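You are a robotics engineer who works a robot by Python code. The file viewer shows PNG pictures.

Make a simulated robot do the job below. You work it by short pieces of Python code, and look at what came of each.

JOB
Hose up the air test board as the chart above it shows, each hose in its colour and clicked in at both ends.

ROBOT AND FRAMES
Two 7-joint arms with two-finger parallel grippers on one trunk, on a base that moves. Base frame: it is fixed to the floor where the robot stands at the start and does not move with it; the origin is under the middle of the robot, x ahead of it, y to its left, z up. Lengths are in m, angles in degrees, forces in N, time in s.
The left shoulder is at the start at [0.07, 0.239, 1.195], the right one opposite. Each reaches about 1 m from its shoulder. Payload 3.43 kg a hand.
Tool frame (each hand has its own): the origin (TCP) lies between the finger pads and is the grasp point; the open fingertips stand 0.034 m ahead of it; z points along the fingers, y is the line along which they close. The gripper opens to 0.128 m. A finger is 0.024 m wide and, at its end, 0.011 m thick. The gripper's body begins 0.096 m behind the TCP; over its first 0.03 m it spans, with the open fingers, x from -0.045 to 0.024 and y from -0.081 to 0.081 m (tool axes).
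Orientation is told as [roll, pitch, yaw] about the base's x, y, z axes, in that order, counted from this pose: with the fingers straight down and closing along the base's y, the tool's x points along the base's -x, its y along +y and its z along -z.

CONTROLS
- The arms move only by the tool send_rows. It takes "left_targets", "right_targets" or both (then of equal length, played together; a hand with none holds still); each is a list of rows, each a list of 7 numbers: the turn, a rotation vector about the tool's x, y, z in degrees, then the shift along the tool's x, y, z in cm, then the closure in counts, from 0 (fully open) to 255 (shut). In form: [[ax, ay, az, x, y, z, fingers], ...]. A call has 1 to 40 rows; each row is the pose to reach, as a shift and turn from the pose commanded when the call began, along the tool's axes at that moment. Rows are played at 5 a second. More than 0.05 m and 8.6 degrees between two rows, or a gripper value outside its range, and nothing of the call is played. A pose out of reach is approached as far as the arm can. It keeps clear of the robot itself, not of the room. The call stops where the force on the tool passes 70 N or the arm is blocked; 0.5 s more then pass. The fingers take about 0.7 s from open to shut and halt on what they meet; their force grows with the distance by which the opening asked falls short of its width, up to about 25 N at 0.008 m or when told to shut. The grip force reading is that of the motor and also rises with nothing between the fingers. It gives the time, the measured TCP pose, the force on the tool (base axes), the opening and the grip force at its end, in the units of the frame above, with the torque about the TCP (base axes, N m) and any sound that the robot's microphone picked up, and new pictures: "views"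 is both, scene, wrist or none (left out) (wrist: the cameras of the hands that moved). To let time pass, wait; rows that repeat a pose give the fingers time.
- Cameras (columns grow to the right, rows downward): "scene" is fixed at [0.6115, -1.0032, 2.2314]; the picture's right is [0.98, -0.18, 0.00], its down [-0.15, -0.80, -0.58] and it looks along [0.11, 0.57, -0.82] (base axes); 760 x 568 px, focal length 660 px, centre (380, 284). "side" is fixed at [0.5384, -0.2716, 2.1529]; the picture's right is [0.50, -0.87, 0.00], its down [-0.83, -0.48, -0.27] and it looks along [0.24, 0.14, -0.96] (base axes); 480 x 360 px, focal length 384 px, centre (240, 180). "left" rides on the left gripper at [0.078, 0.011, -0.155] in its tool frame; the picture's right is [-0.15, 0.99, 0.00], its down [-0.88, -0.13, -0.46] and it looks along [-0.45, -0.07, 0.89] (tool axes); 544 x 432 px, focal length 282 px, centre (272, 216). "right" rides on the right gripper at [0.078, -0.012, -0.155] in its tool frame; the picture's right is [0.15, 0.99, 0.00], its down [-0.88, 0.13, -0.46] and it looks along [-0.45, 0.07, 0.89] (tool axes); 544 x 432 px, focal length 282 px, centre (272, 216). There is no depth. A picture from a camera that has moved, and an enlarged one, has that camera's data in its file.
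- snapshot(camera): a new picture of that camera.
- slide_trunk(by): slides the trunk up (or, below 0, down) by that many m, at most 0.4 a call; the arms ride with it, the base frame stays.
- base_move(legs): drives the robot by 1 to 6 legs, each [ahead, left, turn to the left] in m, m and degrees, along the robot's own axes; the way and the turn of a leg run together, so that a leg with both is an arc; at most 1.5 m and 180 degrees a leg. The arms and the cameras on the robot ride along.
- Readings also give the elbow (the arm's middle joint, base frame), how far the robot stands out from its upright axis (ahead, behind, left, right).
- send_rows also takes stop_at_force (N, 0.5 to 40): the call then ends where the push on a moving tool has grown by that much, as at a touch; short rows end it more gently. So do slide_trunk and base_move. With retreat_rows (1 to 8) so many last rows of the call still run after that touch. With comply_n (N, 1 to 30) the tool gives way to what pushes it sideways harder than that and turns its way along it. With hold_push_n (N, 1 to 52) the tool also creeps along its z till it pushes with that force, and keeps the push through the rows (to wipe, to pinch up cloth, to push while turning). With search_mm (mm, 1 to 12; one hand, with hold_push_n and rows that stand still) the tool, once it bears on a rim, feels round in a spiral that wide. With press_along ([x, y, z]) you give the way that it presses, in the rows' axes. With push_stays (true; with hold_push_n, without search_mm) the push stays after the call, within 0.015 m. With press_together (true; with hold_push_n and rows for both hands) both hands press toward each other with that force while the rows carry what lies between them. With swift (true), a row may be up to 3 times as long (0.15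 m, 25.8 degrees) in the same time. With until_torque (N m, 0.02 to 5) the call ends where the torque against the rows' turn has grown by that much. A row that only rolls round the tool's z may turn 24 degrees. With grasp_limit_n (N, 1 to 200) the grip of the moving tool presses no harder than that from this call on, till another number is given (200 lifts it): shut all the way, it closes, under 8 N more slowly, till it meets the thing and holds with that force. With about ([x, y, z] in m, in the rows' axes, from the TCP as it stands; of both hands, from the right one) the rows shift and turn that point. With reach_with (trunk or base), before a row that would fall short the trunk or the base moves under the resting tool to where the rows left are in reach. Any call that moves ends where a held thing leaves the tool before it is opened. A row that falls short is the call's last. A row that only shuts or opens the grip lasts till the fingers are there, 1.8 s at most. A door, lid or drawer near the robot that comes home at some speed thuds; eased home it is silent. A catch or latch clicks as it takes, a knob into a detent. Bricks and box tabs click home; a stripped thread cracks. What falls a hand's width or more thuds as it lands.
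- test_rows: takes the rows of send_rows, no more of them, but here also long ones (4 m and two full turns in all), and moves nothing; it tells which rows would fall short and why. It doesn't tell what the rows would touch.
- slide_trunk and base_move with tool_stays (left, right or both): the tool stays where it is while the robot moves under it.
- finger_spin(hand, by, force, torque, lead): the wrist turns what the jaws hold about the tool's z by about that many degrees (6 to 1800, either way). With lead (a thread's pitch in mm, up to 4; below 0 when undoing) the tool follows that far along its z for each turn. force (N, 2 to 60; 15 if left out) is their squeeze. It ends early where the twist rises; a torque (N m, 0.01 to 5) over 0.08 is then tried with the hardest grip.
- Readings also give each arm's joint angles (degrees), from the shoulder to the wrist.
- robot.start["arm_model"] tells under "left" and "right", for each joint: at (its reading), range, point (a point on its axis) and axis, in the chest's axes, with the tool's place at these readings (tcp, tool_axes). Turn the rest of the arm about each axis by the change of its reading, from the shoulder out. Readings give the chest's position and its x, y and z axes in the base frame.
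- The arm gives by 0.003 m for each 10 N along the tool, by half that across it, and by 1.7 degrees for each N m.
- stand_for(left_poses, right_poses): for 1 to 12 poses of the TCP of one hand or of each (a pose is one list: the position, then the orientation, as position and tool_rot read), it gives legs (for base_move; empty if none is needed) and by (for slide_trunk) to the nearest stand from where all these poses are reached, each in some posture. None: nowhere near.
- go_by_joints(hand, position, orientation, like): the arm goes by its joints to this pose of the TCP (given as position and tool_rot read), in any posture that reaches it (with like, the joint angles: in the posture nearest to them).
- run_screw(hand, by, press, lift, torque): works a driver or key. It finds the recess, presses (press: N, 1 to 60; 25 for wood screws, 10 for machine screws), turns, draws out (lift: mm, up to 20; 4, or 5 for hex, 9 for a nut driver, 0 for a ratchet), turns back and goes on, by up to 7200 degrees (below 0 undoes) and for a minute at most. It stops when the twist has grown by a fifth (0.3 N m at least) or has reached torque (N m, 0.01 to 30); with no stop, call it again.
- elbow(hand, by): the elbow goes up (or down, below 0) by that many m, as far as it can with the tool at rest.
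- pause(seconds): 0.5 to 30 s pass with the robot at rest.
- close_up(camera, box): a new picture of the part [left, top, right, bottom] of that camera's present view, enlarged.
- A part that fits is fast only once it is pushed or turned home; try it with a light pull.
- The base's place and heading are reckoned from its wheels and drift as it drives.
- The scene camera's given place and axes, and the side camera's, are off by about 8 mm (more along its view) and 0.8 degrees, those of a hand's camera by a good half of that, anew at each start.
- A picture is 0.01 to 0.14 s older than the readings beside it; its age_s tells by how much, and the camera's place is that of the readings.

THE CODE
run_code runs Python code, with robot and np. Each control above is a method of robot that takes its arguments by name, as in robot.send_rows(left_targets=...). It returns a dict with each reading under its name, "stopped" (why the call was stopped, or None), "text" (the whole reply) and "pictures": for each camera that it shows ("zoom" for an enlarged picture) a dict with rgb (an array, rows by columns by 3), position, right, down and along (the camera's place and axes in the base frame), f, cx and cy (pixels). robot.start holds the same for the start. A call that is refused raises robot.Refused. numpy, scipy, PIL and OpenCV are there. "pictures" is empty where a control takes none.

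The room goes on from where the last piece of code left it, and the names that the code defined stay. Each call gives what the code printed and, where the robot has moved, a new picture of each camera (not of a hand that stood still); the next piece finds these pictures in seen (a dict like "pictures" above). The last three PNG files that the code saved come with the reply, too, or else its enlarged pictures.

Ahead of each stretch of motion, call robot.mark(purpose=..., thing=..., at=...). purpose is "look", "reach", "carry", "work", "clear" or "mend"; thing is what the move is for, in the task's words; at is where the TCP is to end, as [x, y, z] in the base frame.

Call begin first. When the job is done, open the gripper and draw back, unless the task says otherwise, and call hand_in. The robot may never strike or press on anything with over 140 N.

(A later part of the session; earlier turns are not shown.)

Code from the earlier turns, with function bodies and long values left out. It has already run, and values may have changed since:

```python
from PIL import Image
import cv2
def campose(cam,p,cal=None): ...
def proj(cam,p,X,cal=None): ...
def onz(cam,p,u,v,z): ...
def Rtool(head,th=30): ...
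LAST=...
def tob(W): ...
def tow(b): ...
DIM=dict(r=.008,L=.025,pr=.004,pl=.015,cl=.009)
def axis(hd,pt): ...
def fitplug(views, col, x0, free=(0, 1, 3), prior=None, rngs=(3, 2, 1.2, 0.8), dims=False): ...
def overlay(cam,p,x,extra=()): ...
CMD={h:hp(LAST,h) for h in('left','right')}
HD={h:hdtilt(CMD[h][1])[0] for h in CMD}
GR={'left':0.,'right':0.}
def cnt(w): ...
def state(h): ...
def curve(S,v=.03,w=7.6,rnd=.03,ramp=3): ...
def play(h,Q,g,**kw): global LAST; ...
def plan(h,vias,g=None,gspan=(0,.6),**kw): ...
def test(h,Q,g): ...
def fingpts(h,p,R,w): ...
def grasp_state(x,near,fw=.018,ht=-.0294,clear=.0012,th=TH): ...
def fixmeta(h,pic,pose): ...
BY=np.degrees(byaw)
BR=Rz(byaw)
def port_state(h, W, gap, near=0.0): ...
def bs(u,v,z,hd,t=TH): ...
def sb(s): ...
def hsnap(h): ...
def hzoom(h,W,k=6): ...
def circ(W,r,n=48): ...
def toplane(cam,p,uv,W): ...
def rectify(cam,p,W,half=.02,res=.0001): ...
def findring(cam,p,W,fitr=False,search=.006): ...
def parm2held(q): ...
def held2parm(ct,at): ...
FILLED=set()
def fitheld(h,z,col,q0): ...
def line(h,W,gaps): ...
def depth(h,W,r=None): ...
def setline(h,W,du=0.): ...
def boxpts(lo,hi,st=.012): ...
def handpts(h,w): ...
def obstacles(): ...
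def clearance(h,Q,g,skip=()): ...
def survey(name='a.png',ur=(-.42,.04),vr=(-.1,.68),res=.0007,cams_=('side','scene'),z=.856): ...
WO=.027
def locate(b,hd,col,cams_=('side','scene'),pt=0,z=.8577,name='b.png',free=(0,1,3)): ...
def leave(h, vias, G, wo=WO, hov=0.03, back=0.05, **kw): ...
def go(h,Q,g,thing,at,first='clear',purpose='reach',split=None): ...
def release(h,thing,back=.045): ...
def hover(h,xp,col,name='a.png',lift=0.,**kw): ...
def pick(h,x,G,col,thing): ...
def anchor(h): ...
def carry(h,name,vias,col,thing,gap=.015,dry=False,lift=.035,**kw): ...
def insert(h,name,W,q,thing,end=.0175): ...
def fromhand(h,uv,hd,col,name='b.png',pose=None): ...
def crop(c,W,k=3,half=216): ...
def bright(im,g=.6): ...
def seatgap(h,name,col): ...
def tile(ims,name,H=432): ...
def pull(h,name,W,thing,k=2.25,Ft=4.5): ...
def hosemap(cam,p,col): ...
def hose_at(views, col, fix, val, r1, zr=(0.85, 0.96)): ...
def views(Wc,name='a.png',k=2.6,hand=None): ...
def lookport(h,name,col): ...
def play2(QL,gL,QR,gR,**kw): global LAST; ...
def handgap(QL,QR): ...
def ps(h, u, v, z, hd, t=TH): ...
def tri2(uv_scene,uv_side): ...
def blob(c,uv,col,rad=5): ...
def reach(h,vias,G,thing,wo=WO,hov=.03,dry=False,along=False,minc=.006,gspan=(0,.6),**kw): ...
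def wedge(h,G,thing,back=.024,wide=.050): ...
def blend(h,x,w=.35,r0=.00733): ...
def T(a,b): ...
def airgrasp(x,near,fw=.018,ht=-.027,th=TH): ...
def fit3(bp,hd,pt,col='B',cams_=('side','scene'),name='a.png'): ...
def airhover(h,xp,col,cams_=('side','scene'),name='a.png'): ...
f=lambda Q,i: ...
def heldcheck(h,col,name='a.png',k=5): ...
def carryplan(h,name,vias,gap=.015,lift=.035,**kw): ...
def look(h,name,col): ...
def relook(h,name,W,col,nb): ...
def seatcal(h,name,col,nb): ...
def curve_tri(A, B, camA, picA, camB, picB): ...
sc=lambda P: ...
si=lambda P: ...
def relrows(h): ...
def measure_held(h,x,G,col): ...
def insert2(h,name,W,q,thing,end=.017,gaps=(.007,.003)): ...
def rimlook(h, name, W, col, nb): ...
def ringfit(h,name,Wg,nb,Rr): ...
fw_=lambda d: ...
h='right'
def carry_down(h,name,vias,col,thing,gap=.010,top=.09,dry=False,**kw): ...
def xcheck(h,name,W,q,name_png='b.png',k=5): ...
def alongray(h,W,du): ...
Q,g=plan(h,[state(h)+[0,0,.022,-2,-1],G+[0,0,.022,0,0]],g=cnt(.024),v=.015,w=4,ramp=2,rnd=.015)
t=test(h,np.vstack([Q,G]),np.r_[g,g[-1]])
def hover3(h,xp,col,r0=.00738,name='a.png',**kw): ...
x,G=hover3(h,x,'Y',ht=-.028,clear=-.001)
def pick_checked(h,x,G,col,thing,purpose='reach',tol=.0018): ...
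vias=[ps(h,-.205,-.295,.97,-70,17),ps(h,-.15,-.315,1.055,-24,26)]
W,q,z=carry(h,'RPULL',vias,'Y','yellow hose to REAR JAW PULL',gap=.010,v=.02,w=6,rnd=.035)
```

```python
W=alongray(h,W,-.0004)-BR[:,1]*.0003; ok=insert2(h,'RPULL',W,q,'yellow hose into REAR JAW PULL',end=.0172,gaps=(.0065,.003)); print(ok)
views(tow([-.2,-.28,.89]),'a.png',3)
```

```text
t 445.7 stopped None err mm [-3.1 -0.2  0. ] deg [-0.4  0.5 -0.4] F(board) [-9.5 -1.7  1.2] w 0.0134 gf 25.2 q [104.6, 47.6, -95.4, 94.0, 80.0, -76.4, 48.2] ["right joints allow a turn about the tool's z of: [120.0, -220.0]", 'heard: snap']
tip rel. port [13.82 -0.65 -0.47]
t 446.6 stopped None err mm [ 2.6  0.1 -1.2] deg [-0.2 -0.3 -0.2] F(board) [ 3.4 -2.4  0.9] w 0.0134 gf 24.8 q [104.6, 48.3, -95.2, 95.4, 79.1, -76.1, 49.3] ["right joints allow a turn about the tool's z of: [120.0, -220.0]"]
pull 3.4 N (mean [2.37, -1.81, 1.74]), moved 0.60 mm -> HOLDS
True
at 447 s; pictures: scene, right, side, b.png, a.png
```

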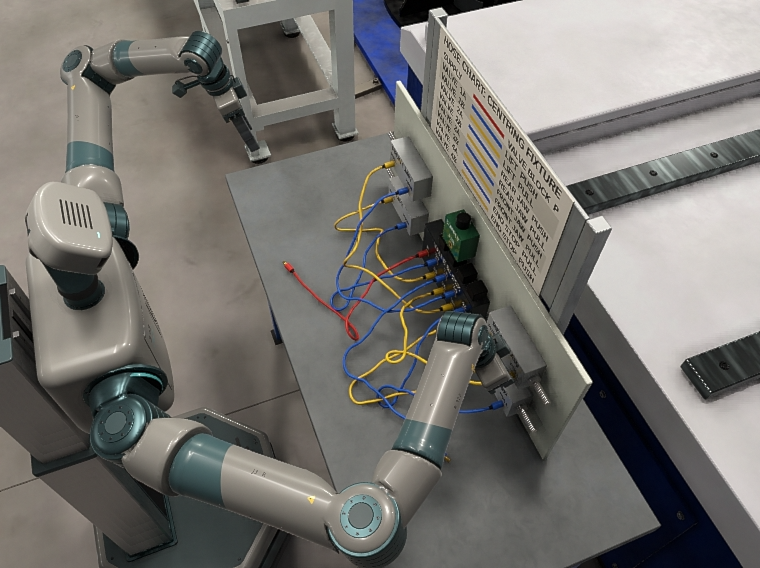

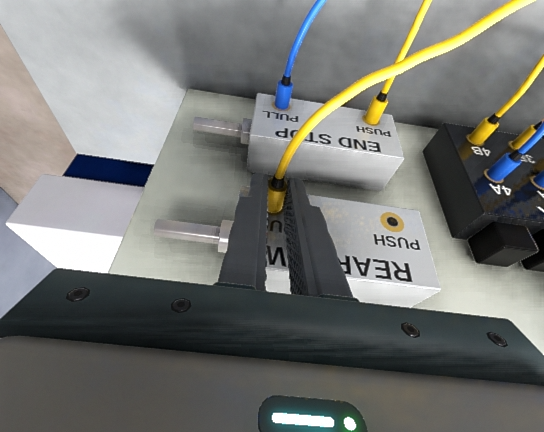

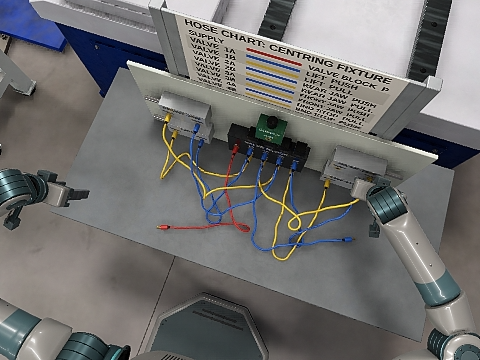

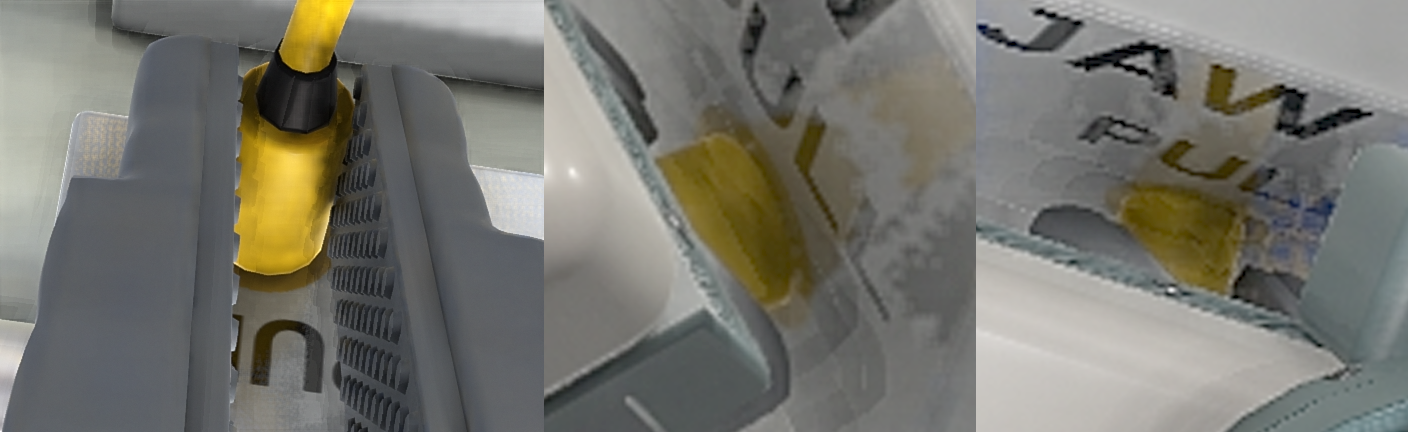

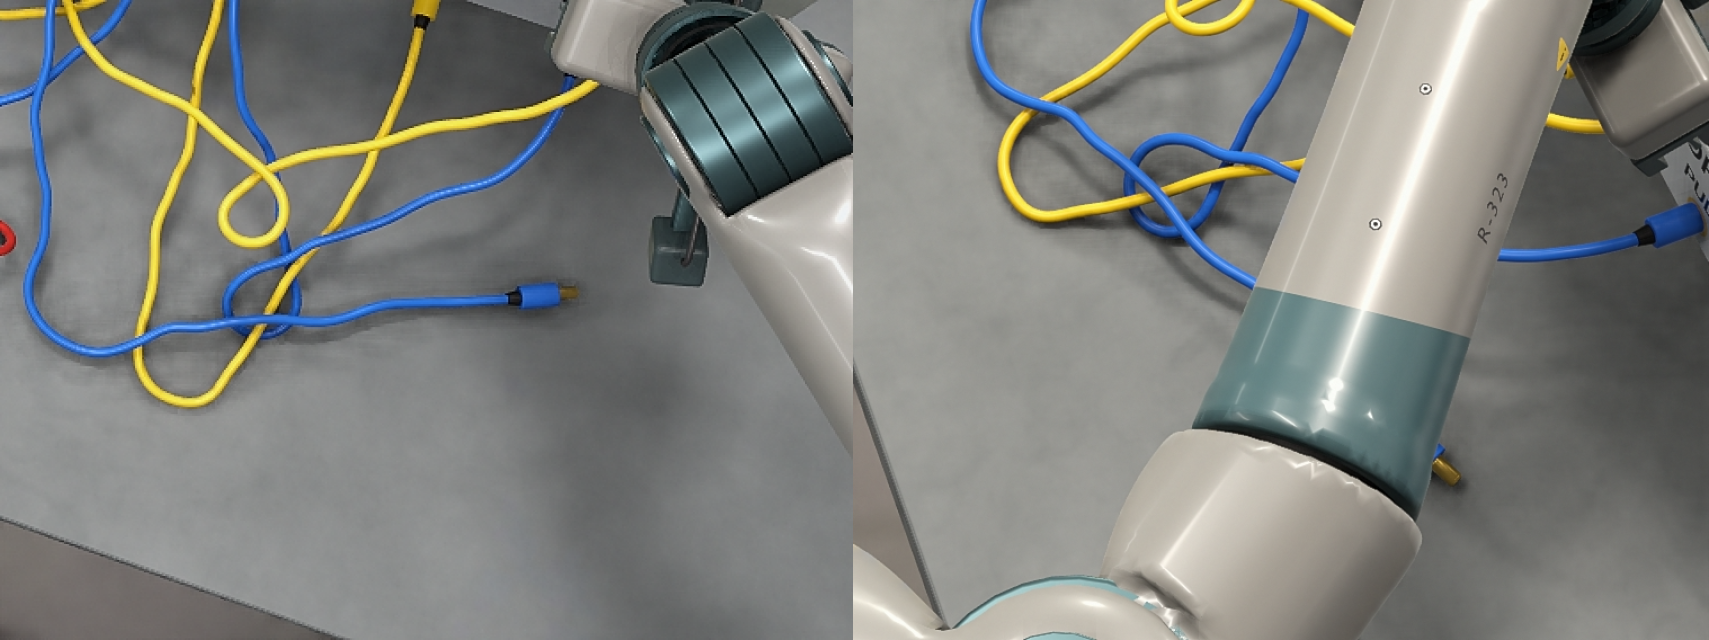

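```python
pic=robot.snapshot(camera='side')['pictures']['side']; b=tob(onz('side',pic,347,239,.858)); xp=locate(b[:2],-64,'B',cams_=('side',))
G=grasp_state(xp,BY-64); print(sb(G))
Q0,u_=relrows(h); CMD[h]=(CMD[h][0]-BR[:,0]*.0015,CMD[h][1])
Q=np.vstack([Q0,curve([Q0[-1],u_-np.r_[Rtool(*Q0[0][3:])[:,2]*-.015,0,0],bs(-.17,-.37,1.07,-42,30),G+[0,0,.09,3,0],G+[0,0,.03,0,0]],v=.028,rnd=.035)]); g=np.full(len(Q),cnt(WO))
clearance(h,np.vstack([Q[3:],G]),np.r_[g[3:],g[-1]])
t=test(h,np.vstack([Q,G]),np.r_[g,g[-1]]); assert 'every row' in t
robot.mark(purpose='reach',thing='blue hose, second plug (2A - REAR JAW PUSH)',at=G[:3].tolist()); r=play(h,Q,g)
x,G=hover(h,xp,'B')
```

```text
plug [-0.1572 -0.348   0.8577] -65.5 0.0 {'n': [68], 'med': 0.12945730638948566}
[ -0.1647  -0.3316   0.8871 -65.4575  30.    ]
near: {'cyl-11.0': (0.0196, 0), 'plugRPULL': (0.0146, 0)}
19 rows: every row is in reach
t 450.8 stopped None err mm [-1.9 -0.8  0.6] deg [-0.   0.5  0.2] F(board) [-0.5  0.1  0.3] w 0.0271 gf 0.0 q [92.8, 43.7, -105.0, 111.4, 65.8, -98.0, 133.9] ["right joints allow a turn about the tool's z of: [40.0, -310.0]"]
plug [-0.1551 -0.3481  0.8584] -65.0 -5.9 r 7.39 {'n': [67], 'med': 0.019171107224855256} move [  3.3  -3.  -27.6] [ 0.4 -5.9]
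at 451 s; pictures: scene, right, side, b.png, a.png
```

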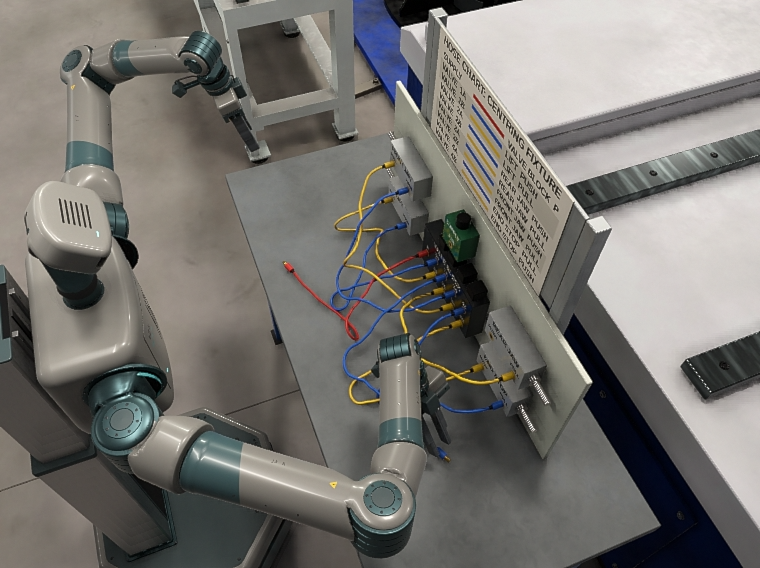

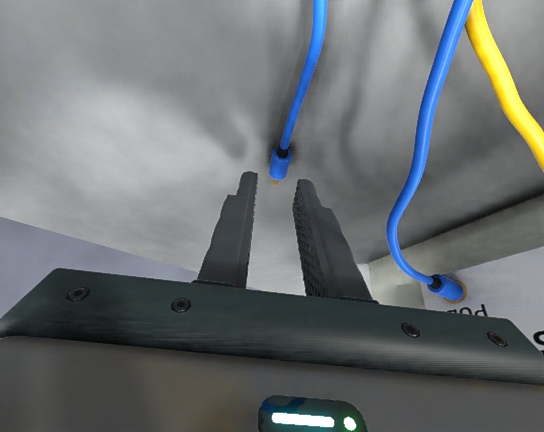

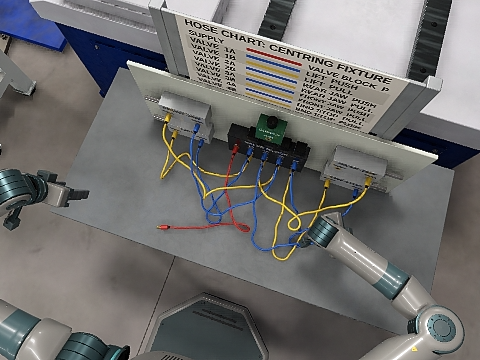

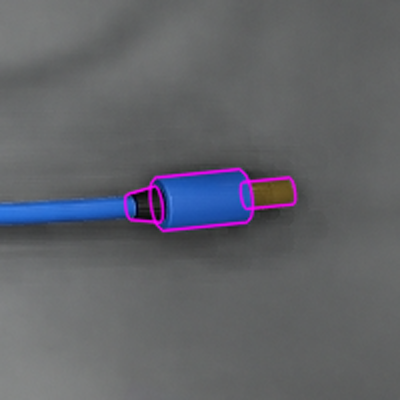

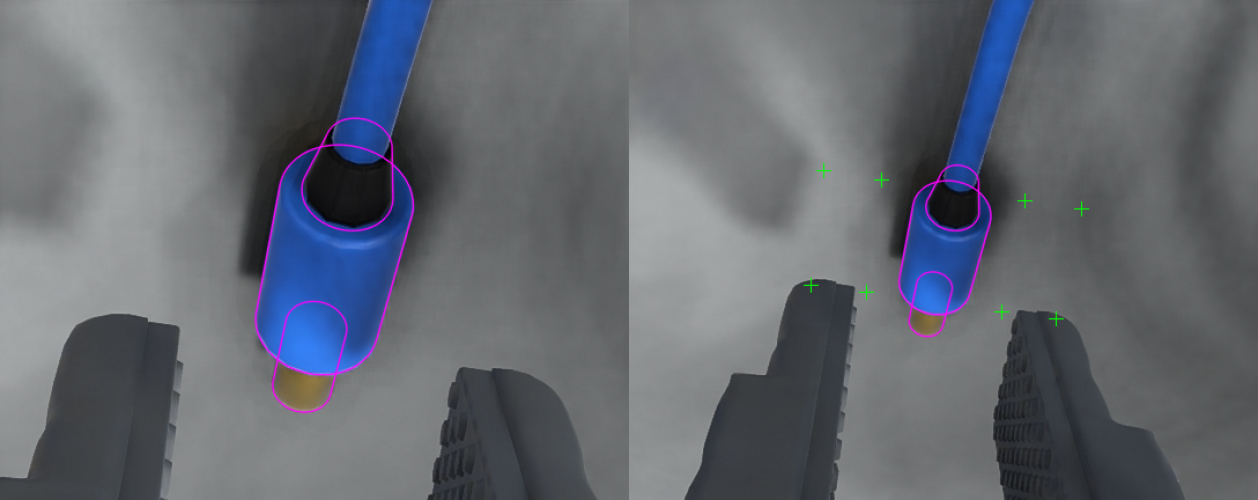

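```python
G=grasp_state(x,HD[h],ht=-.0288,clear=.0008)
q,x2=pick_checked(h,x,G,'B','blue hose, second plug (2A - REAR JAW PUSH)')
```

```text
t 452.2 stopped None err mm [-2.   1.   0.4] deg [-0.2  0.2  0.3] F(board) [-0.5 -0.1  0.5] w 0.0271 gf 0.0 q [89.7, 45.4, -103.6, 108.8, 66.7, -92.6, 130.4] ["right joints allow a turn about the tool's z of: [40.0, -310.0]"]
before closing [ 19.2  -0.9 -28.9] [-0.3  0.2] {'n': [67], 'med': 0.022512045111385503}
t 452.7 stopped None err mm [-0.4  0.5  0.3] deg [-0.3  0.2  0.2] F(board) [ 0.4 -0.6  0. ] w 0.0136 gf 24.8 q [90.9, 45.3, -104.8, 108.7, 67.4, -92.1, 130.6] ["right joints allow a turn about the tool's z of: [40.0, -310.0]"]
planned [ 19.19   0.   -28.94] [0.  0.2] held [ 19.18  -0.04 -28.95] [-0.8  1.2] {'n': 49, 'med': 0.31}
at 453 s; pictures: scene, right, side, a.png, b.png
```

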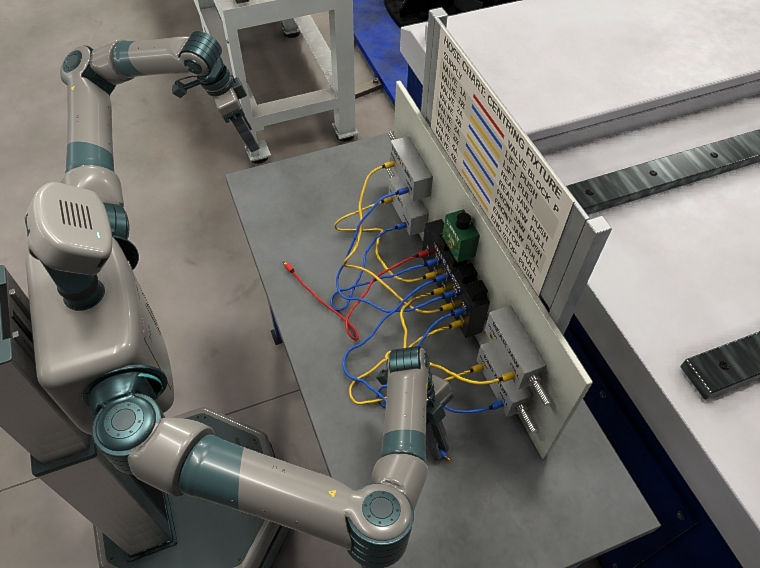

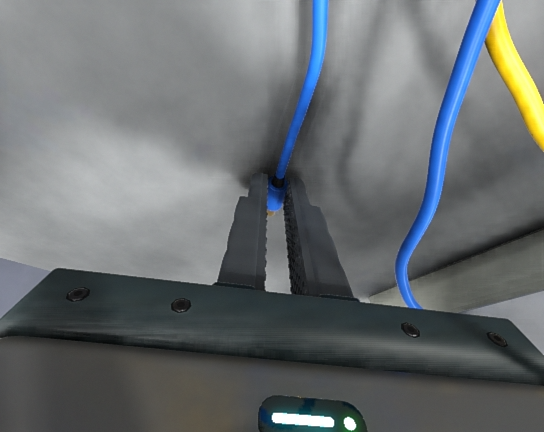

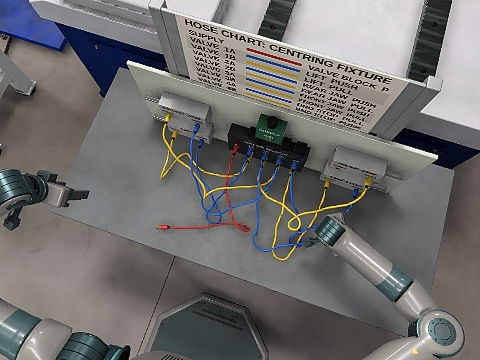

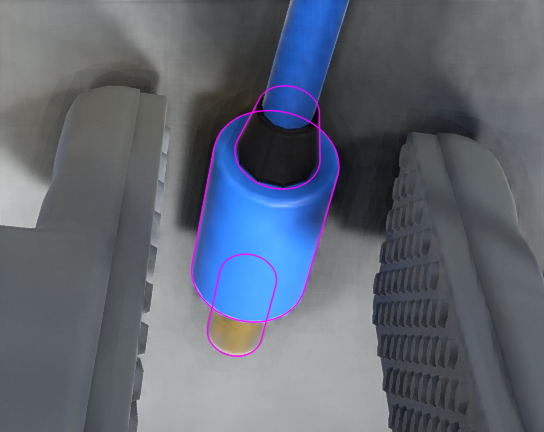

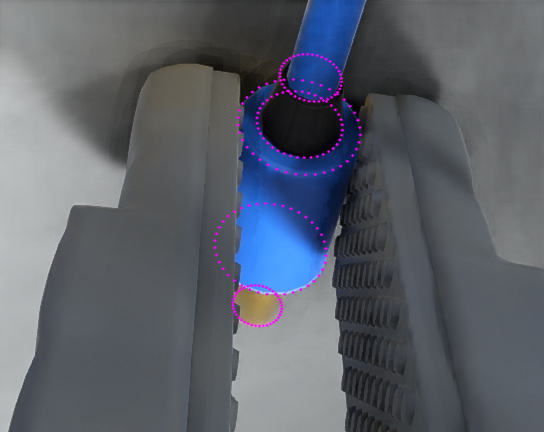

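```python
vias=[ps(h,-.175,-.345,.98,-52,26),ps(h,-.175,-.30,1.095,-22,28),ps(h,-.125,-.228,1.085,-2,29)]
W,q,z=carry(h,'RPUSH',vias,'B','blue hose to REAR JAW PUSH',gap=.010,v=.022,w=6,rnd=.035)
xcheck(h,'RPUSH',W,q)
```

```text
near: {'cyl-11.0': (0.0257, 21)}
22 rows: every row is in reach
t 457.6 stopped None err mm [-0.4  0.1 -0.5] deg [ 0.1  0.4 -0. ] F(board) [ 0.5 -0.2  0.3] w 0.0136 gf 25.4 q [103.8, 41.2, -93.4, 101.5, 76.2, -79.3, 62.1] ["right joints allow a turn about the tool's z of: [110.0, -230.0]"]
held [ 19.2   -0.15 -28.93] [-1.4  1.2] {'n': 49, 'med': 0.36}
ports [('RPUSH', 79)]
board offset mm [1.84 0.07 1.28] prior [ 1.8 -1.   0.5] rot deg [0. 0. 0.] res 0.0
scene 57 [-1.8 -0.3 -1. ]
side 41 [-1.8 -0.   0. ]
at 458 s; pictures: scene, right, side, a.png, b.png
```

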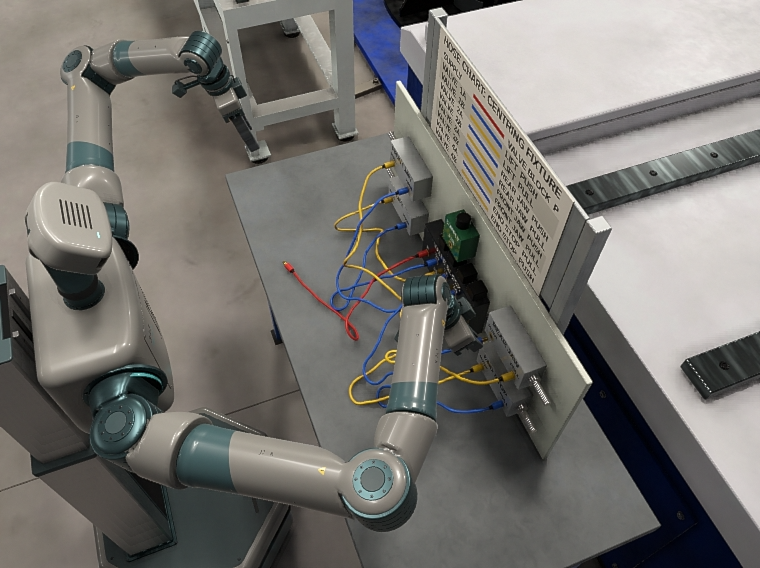

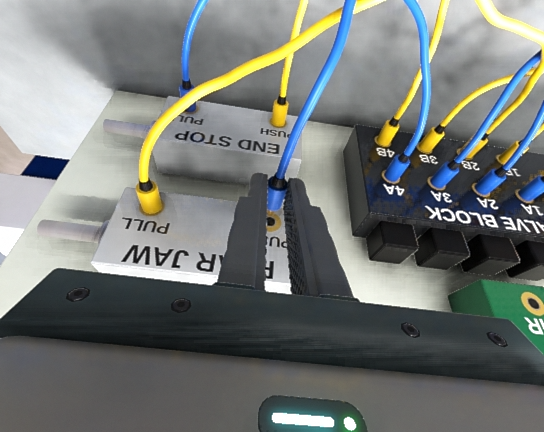

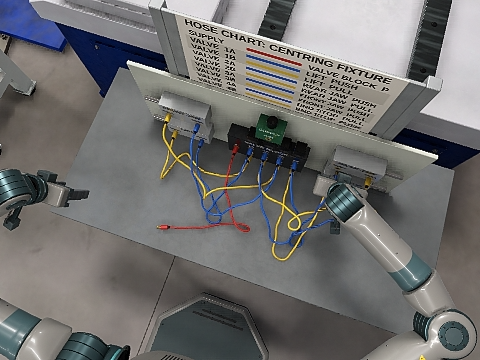

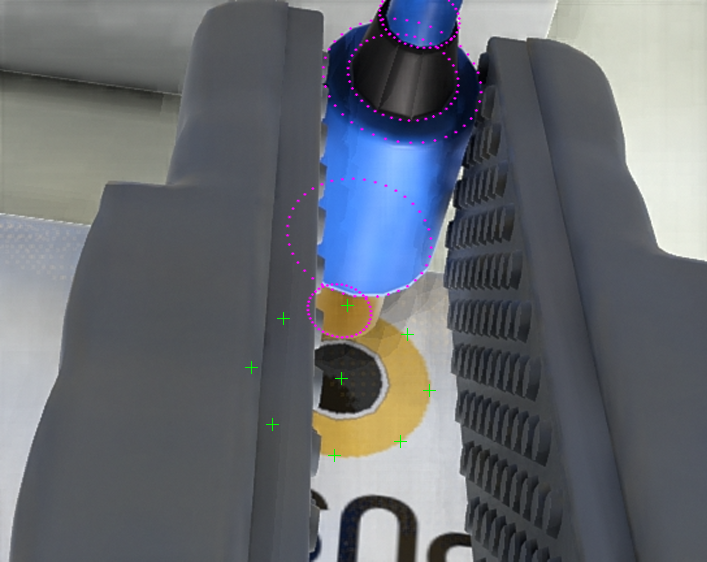

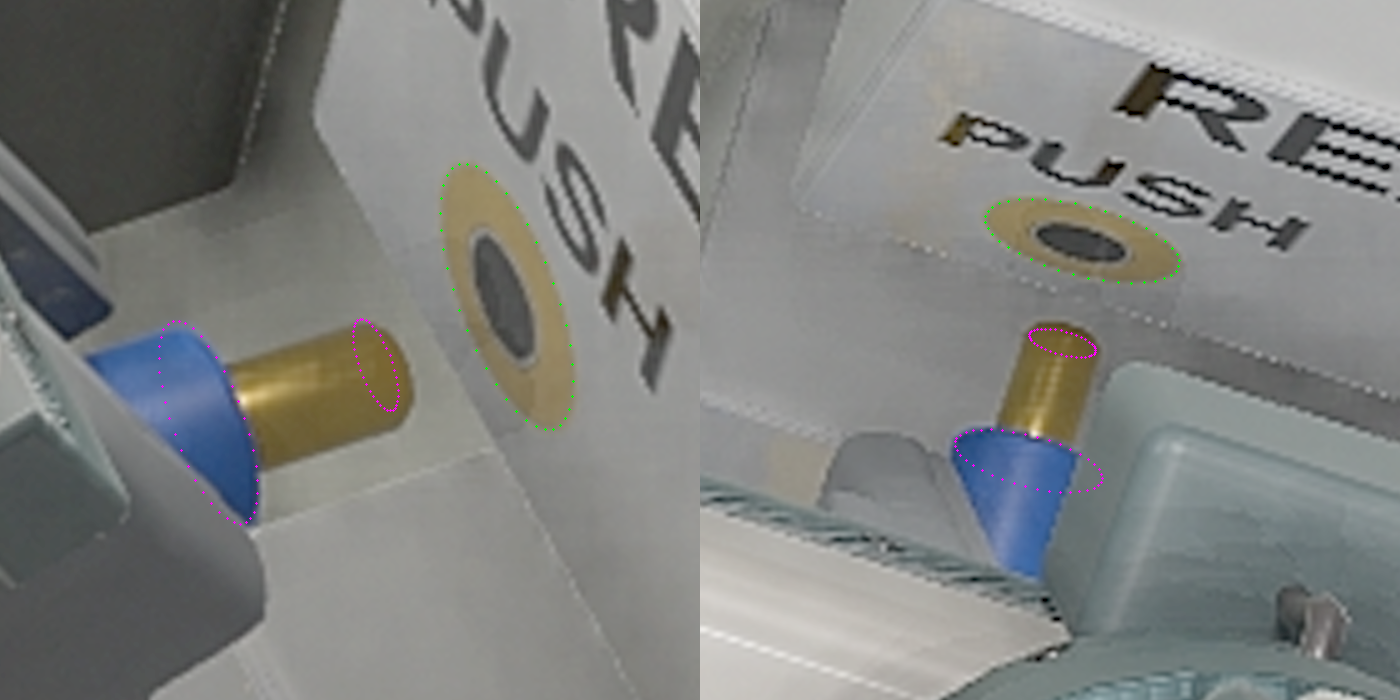

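```python
W=alongray(h,W,-.0007)+BR[:,1]*.0002; ok=insert2(h,'RPUSH',W,q,'blue hose into REAR JAW PUSH',end=.0175,gaps=(.007,.003)); print(ok,FILLED)
views(tow([-.22,.1,.89]),'a.png',2.6)
```

```text
t 460.2 stopped None err mm [-5.3 -2.  -1.3] deg [-0.2  1.  -0. ] F(board) [-12.2  -2.3  -1.2] w 0.0136 gf 24.7 q [103.3, 38.7, -93.7, 95.5, 77.2, -78.5, 58.6] ["right joints allow a turn about the tool's z of: [120.0, -230.0]", 'heard: snap']
tip rel. port [11.68 -1.99 -2.  ]
t 461.1 stopped None err mm [ 3.4  0.  -0.9] deg [ 0.1  0.3 -0. ] F(board) [ 4.9 -0.9 -2.6] w 0.0136 gf 25.0 q [103.3, 39.5, -93.6, 97.2, 76.2, -78.3, 59.8] ["right joints allow a turn about the tool's z of: [110.0, -230.0]"]
pull 4.9 N (mean [4.41, -0.42, -2.16]), moved -1.06 mm -> HOLDS
True {'2B', '1A', 'LPUSH', 'P', '3B', '4B', '4A', 'FPULL', 'RPUSH', 'EPUSH', 'RPULL', '3A', '2A', 'FPUSH', 'LPULL', '1B', 'EPULL'}
at 461 s; pictures: scene, right, side, b.png, a.png
```

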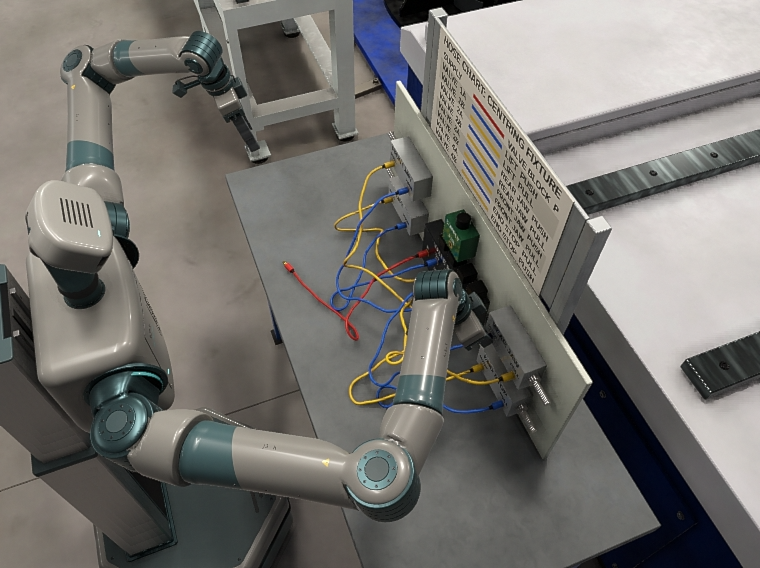

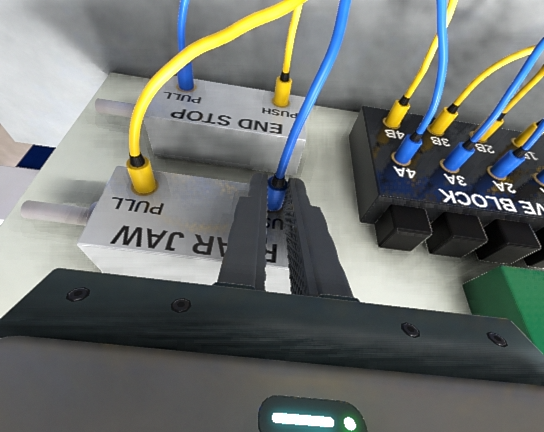

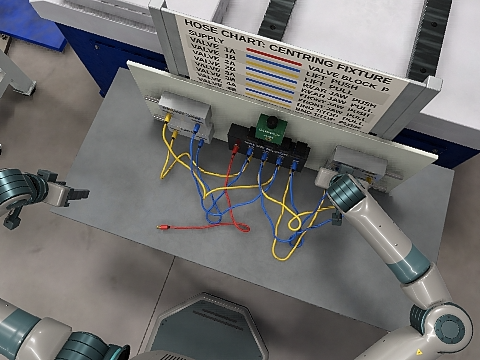

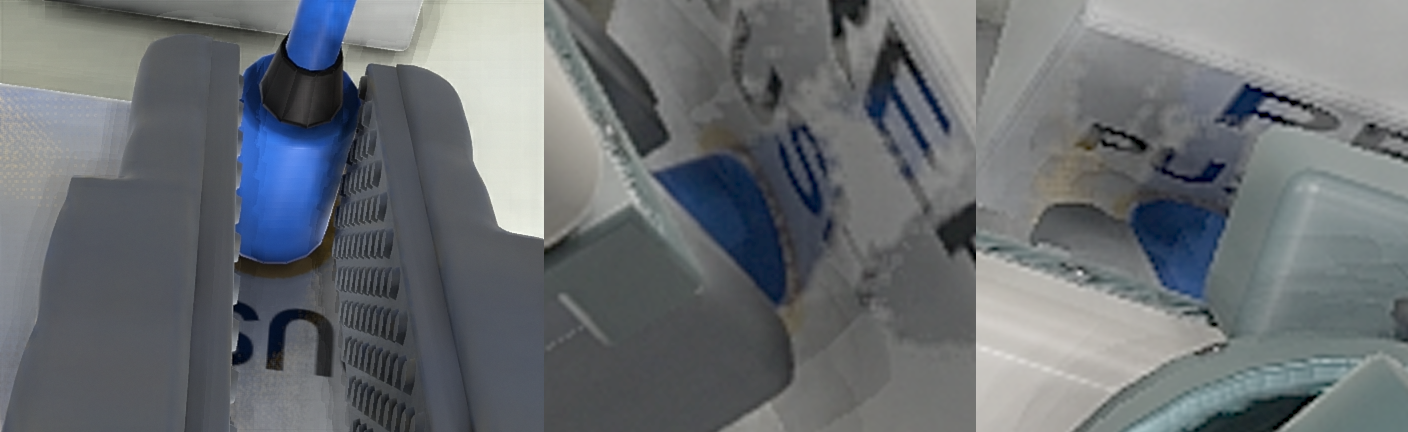

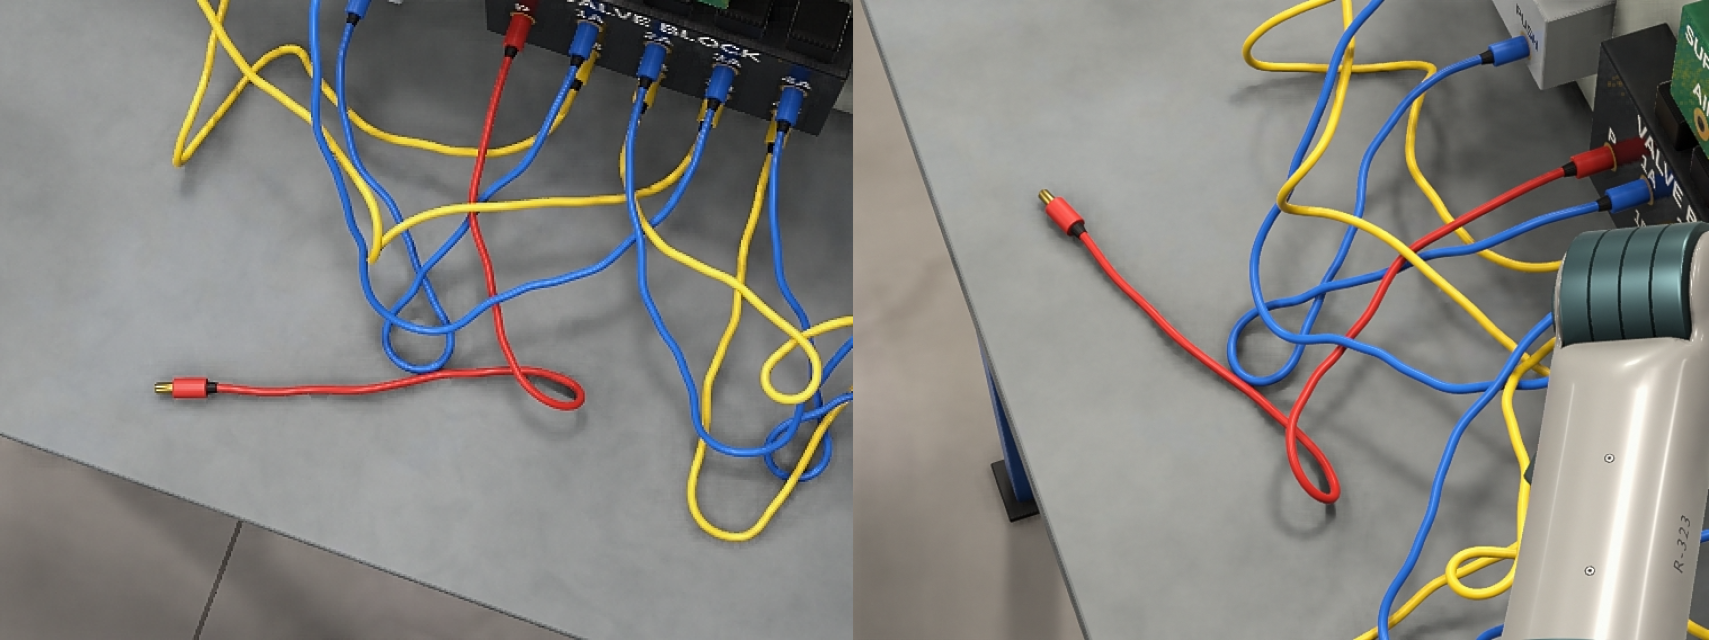

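```python
import inspect
h='right'
xp=locate((-.318,.251),109,'R')
G=grasp_state(xp,BY+109); print(tob(G[:3]),G[3:], tob(state(h)[:3]), state(h))
Image.fromarray(robot.snapshot(camera='scene')['pictures']['scene']['rgb'].astype(np.uint8)).resize((1520,1136),Image.LANCZOS).save('c.png')
Image.fromarray(robot.snapshot(camera='side')['pictures']['side']['rgb'].astype(np.uint8)).resize((1440,1080),Image.LANCZOS).save('d.png')
print(LAST['text'])
```

```text
plug [-0.3186  0.2503  0.8577] 109.3 0.0 {'n': [67, 66], 'med': 0.10891518975828193}
[-0.3127  0.2333  0.8871] [120.3881  30.    ] [-0.0383 -0.2214  1.0915] [ 0.9512 -0.3506  1.0915 11.0384 28.7704]
time_s: 461.1
left_position: [0.5331, 0.2615, 1.1537]
left_tool_rot: [0.1, -15.0, 11.0]
left_contact_force: [-0.5, -0.1, 0.0]
left_mean force: [0.2, 0.05, 0.33]
left_moment: [-0.01, -0.02, 0.0]
left_width: 0.0603
left_grip_force: 0.0
left_joint angles: [146.0, 82.3, -116.5, 124.5, 102.0, -98.5, 41.6]
left_elbow: [0.1876, 0.3937, 1.2562]
right_position: [0.9545, -0.3499, 1.0906]
right_tool_rot: [0.2, -28.5, 10.9]
right_contact_force: [5.0, 0.1, -2.6]
right_mean force: [4.41, -0.42, -2.16]
right_moment: [0.0, -0.07, -0.05]
right_width: 0.0136
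right_grip_force: 25.0
right_joint angles: [103.3, 39.5, -93.6, 97.2, 76.2, -78.3, 59.8]
right_elbow: [0.6891, -0.6776, 1.2758]
right joints allow a turn about the tool's z of: [110.0, -230.0]
trunk travel left (down, up): [-0.672, 0.268]
robot x, y, heading: [0.1869, -0.2804, 11.0]
stands out: [0.764, 0.299, 0.737, 0.56]
chest position: [0.1936, -0.2765, 1.1945]
chest axes: [[0.9811, 0.1932, -0.0045], [-0.1933, 0.9811, -0.0007], [0.0043, 0.0016, 1.0]]
at 461 s; pictures: b.png, c.png, d.png
```

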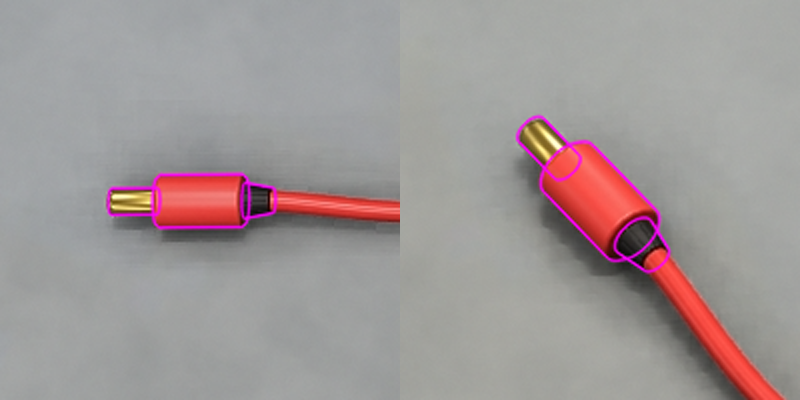

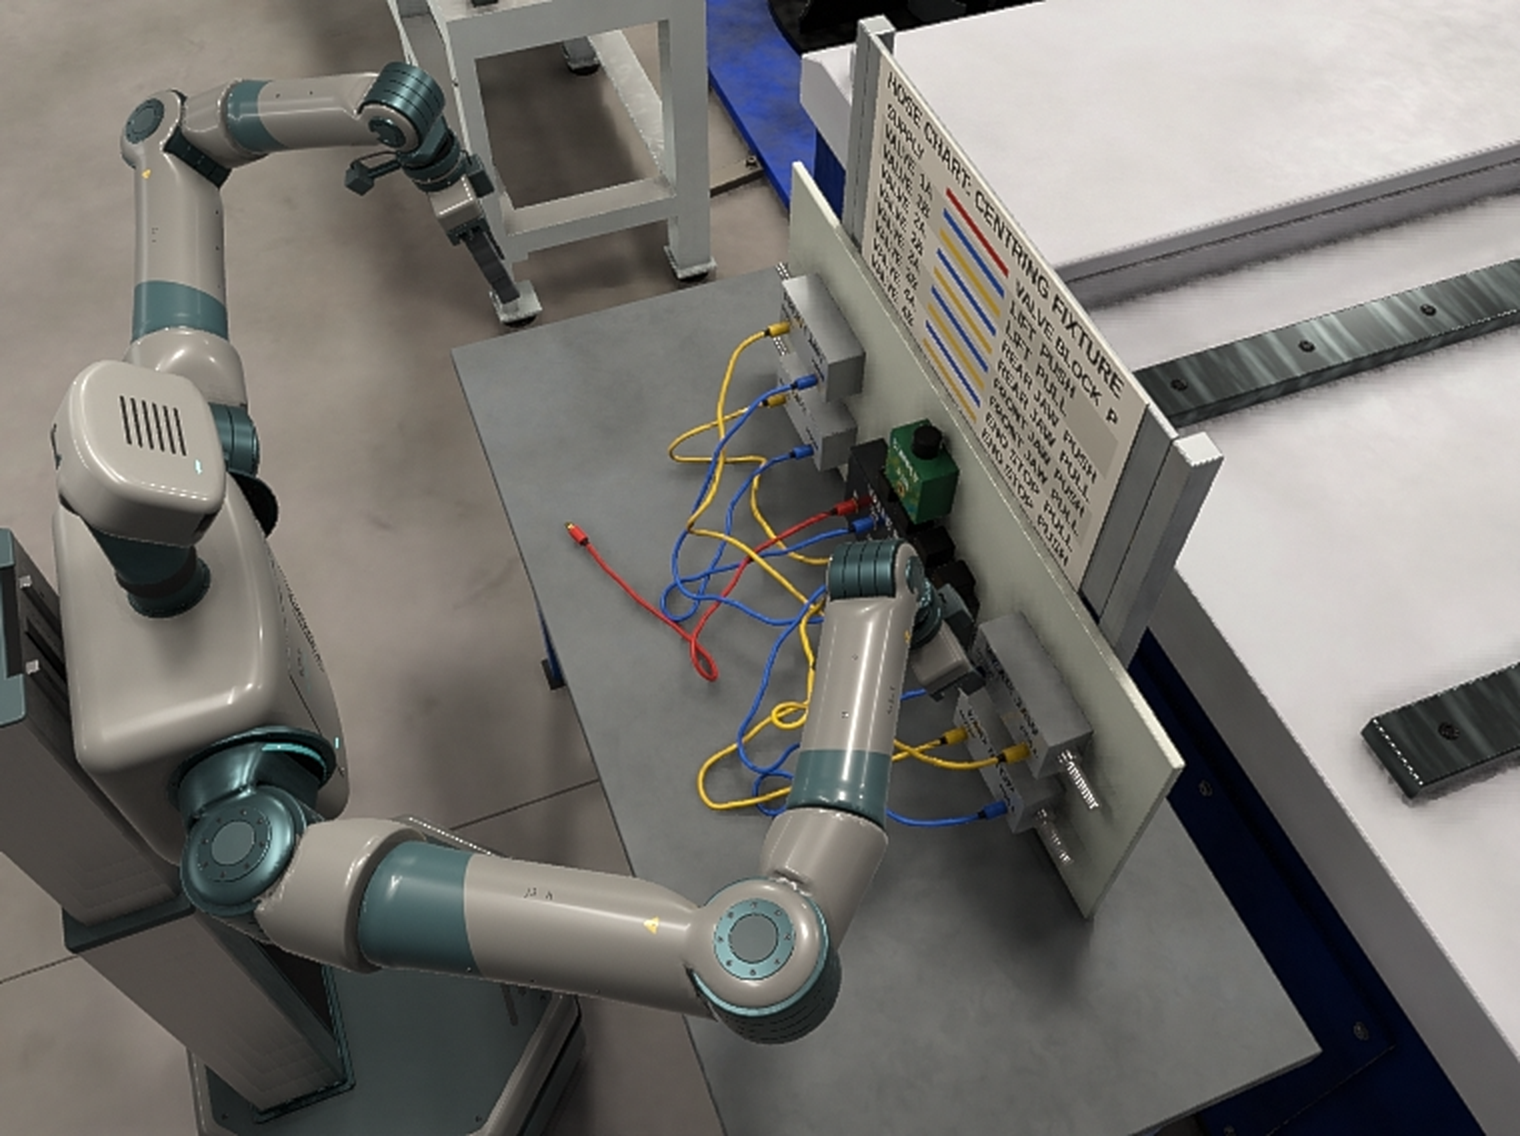

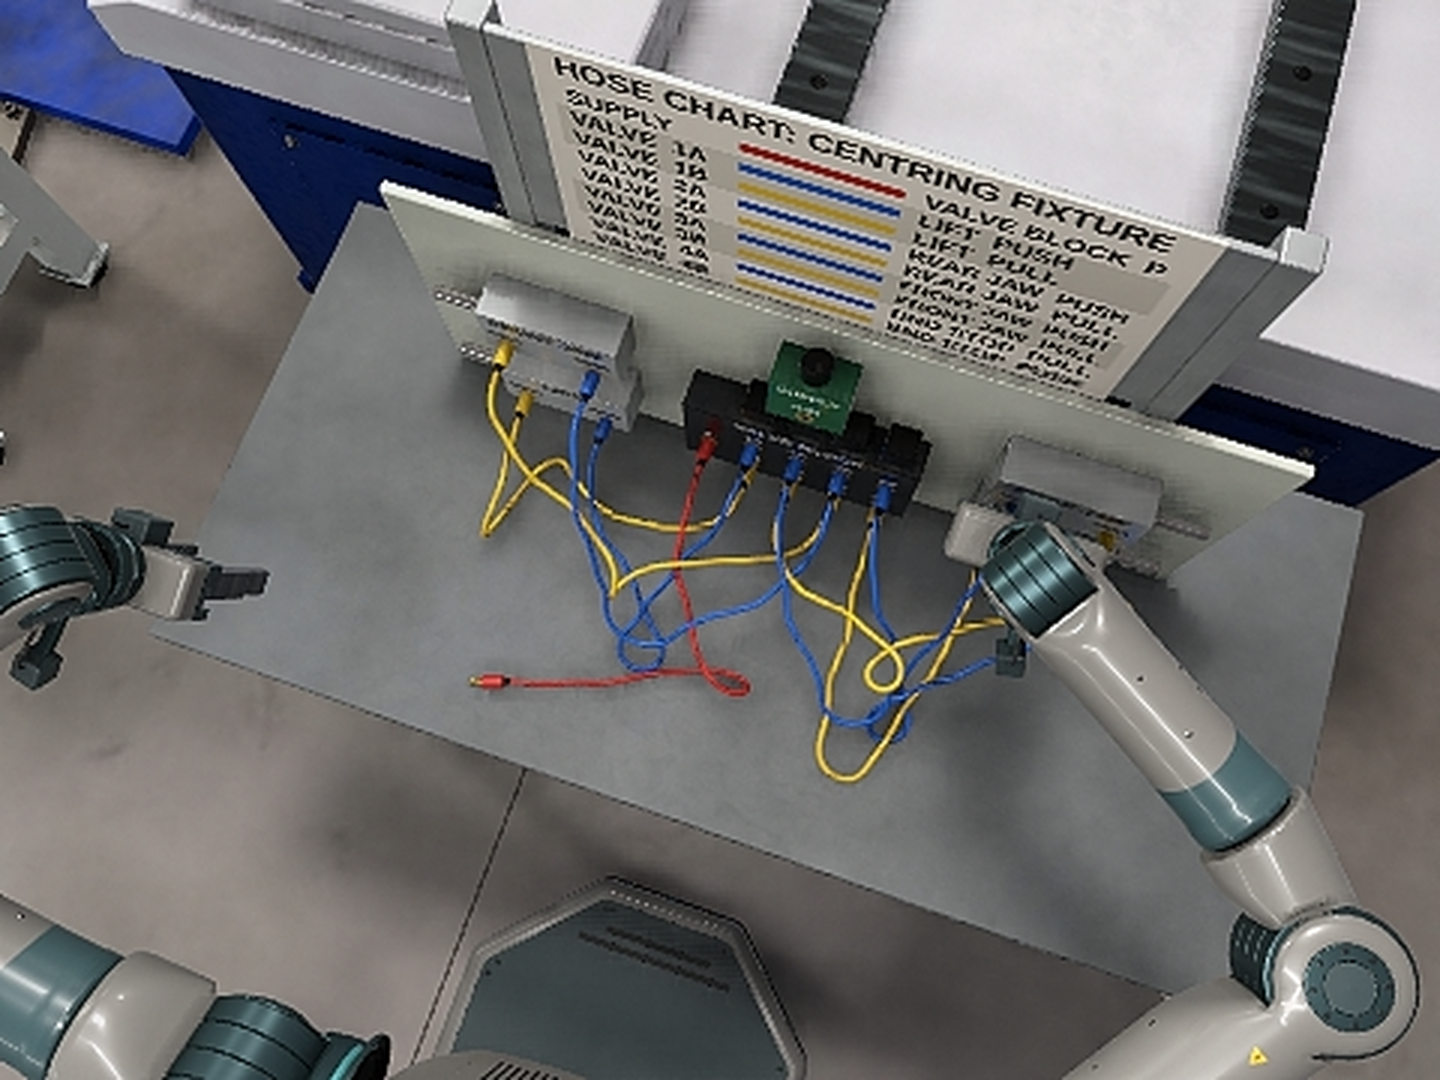

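```python
Wc=tow([-.23,.10,.9])
zs={c:robot.close_up(camera=c,box=b)['pictures']['zoom'] for c,b in (('side',[170,165,270,240]),('scene',[290,240,420,350]))}
P=G[:3]+handpts(h,.027)@Rtool(*G[3:]).T; Pb=tob(P)
cam=Pb[(Pb[:,1]<.15)]; print('cam pts',cam.min(0),cam.max(0))
ims=[]
for c,z in zs.items():
    im=bright(z['rgb'].astype(np.uint8)).copy(); print(c,im.shape)
    k=2; im=cv2.resize(im,None,fx=k,fy=k,interpolation=cv2.INTER_CUBIC)
    for X in P[::3]:
        cv2.circle(im,tuple(int(v) for v in proj(c,z,X)*k),1,(255,0,255),-1)
    Image.fromarray(im).save(c+'_z.png')
Q0,u_=relrows(h)
vias=[sb(-.16,-.1,1.15,30,28) if False else None]
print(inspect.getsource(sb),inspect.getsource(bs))
```

```text
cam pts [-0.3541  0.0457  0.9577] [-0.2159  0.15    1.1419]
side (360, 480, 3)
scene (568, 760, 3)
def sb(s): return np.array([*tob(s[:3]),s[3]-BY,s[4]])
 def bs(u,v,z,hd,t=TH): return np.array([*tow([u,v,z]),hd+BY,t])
at 461 s; pictures: side_z.png, scene_z.png
```

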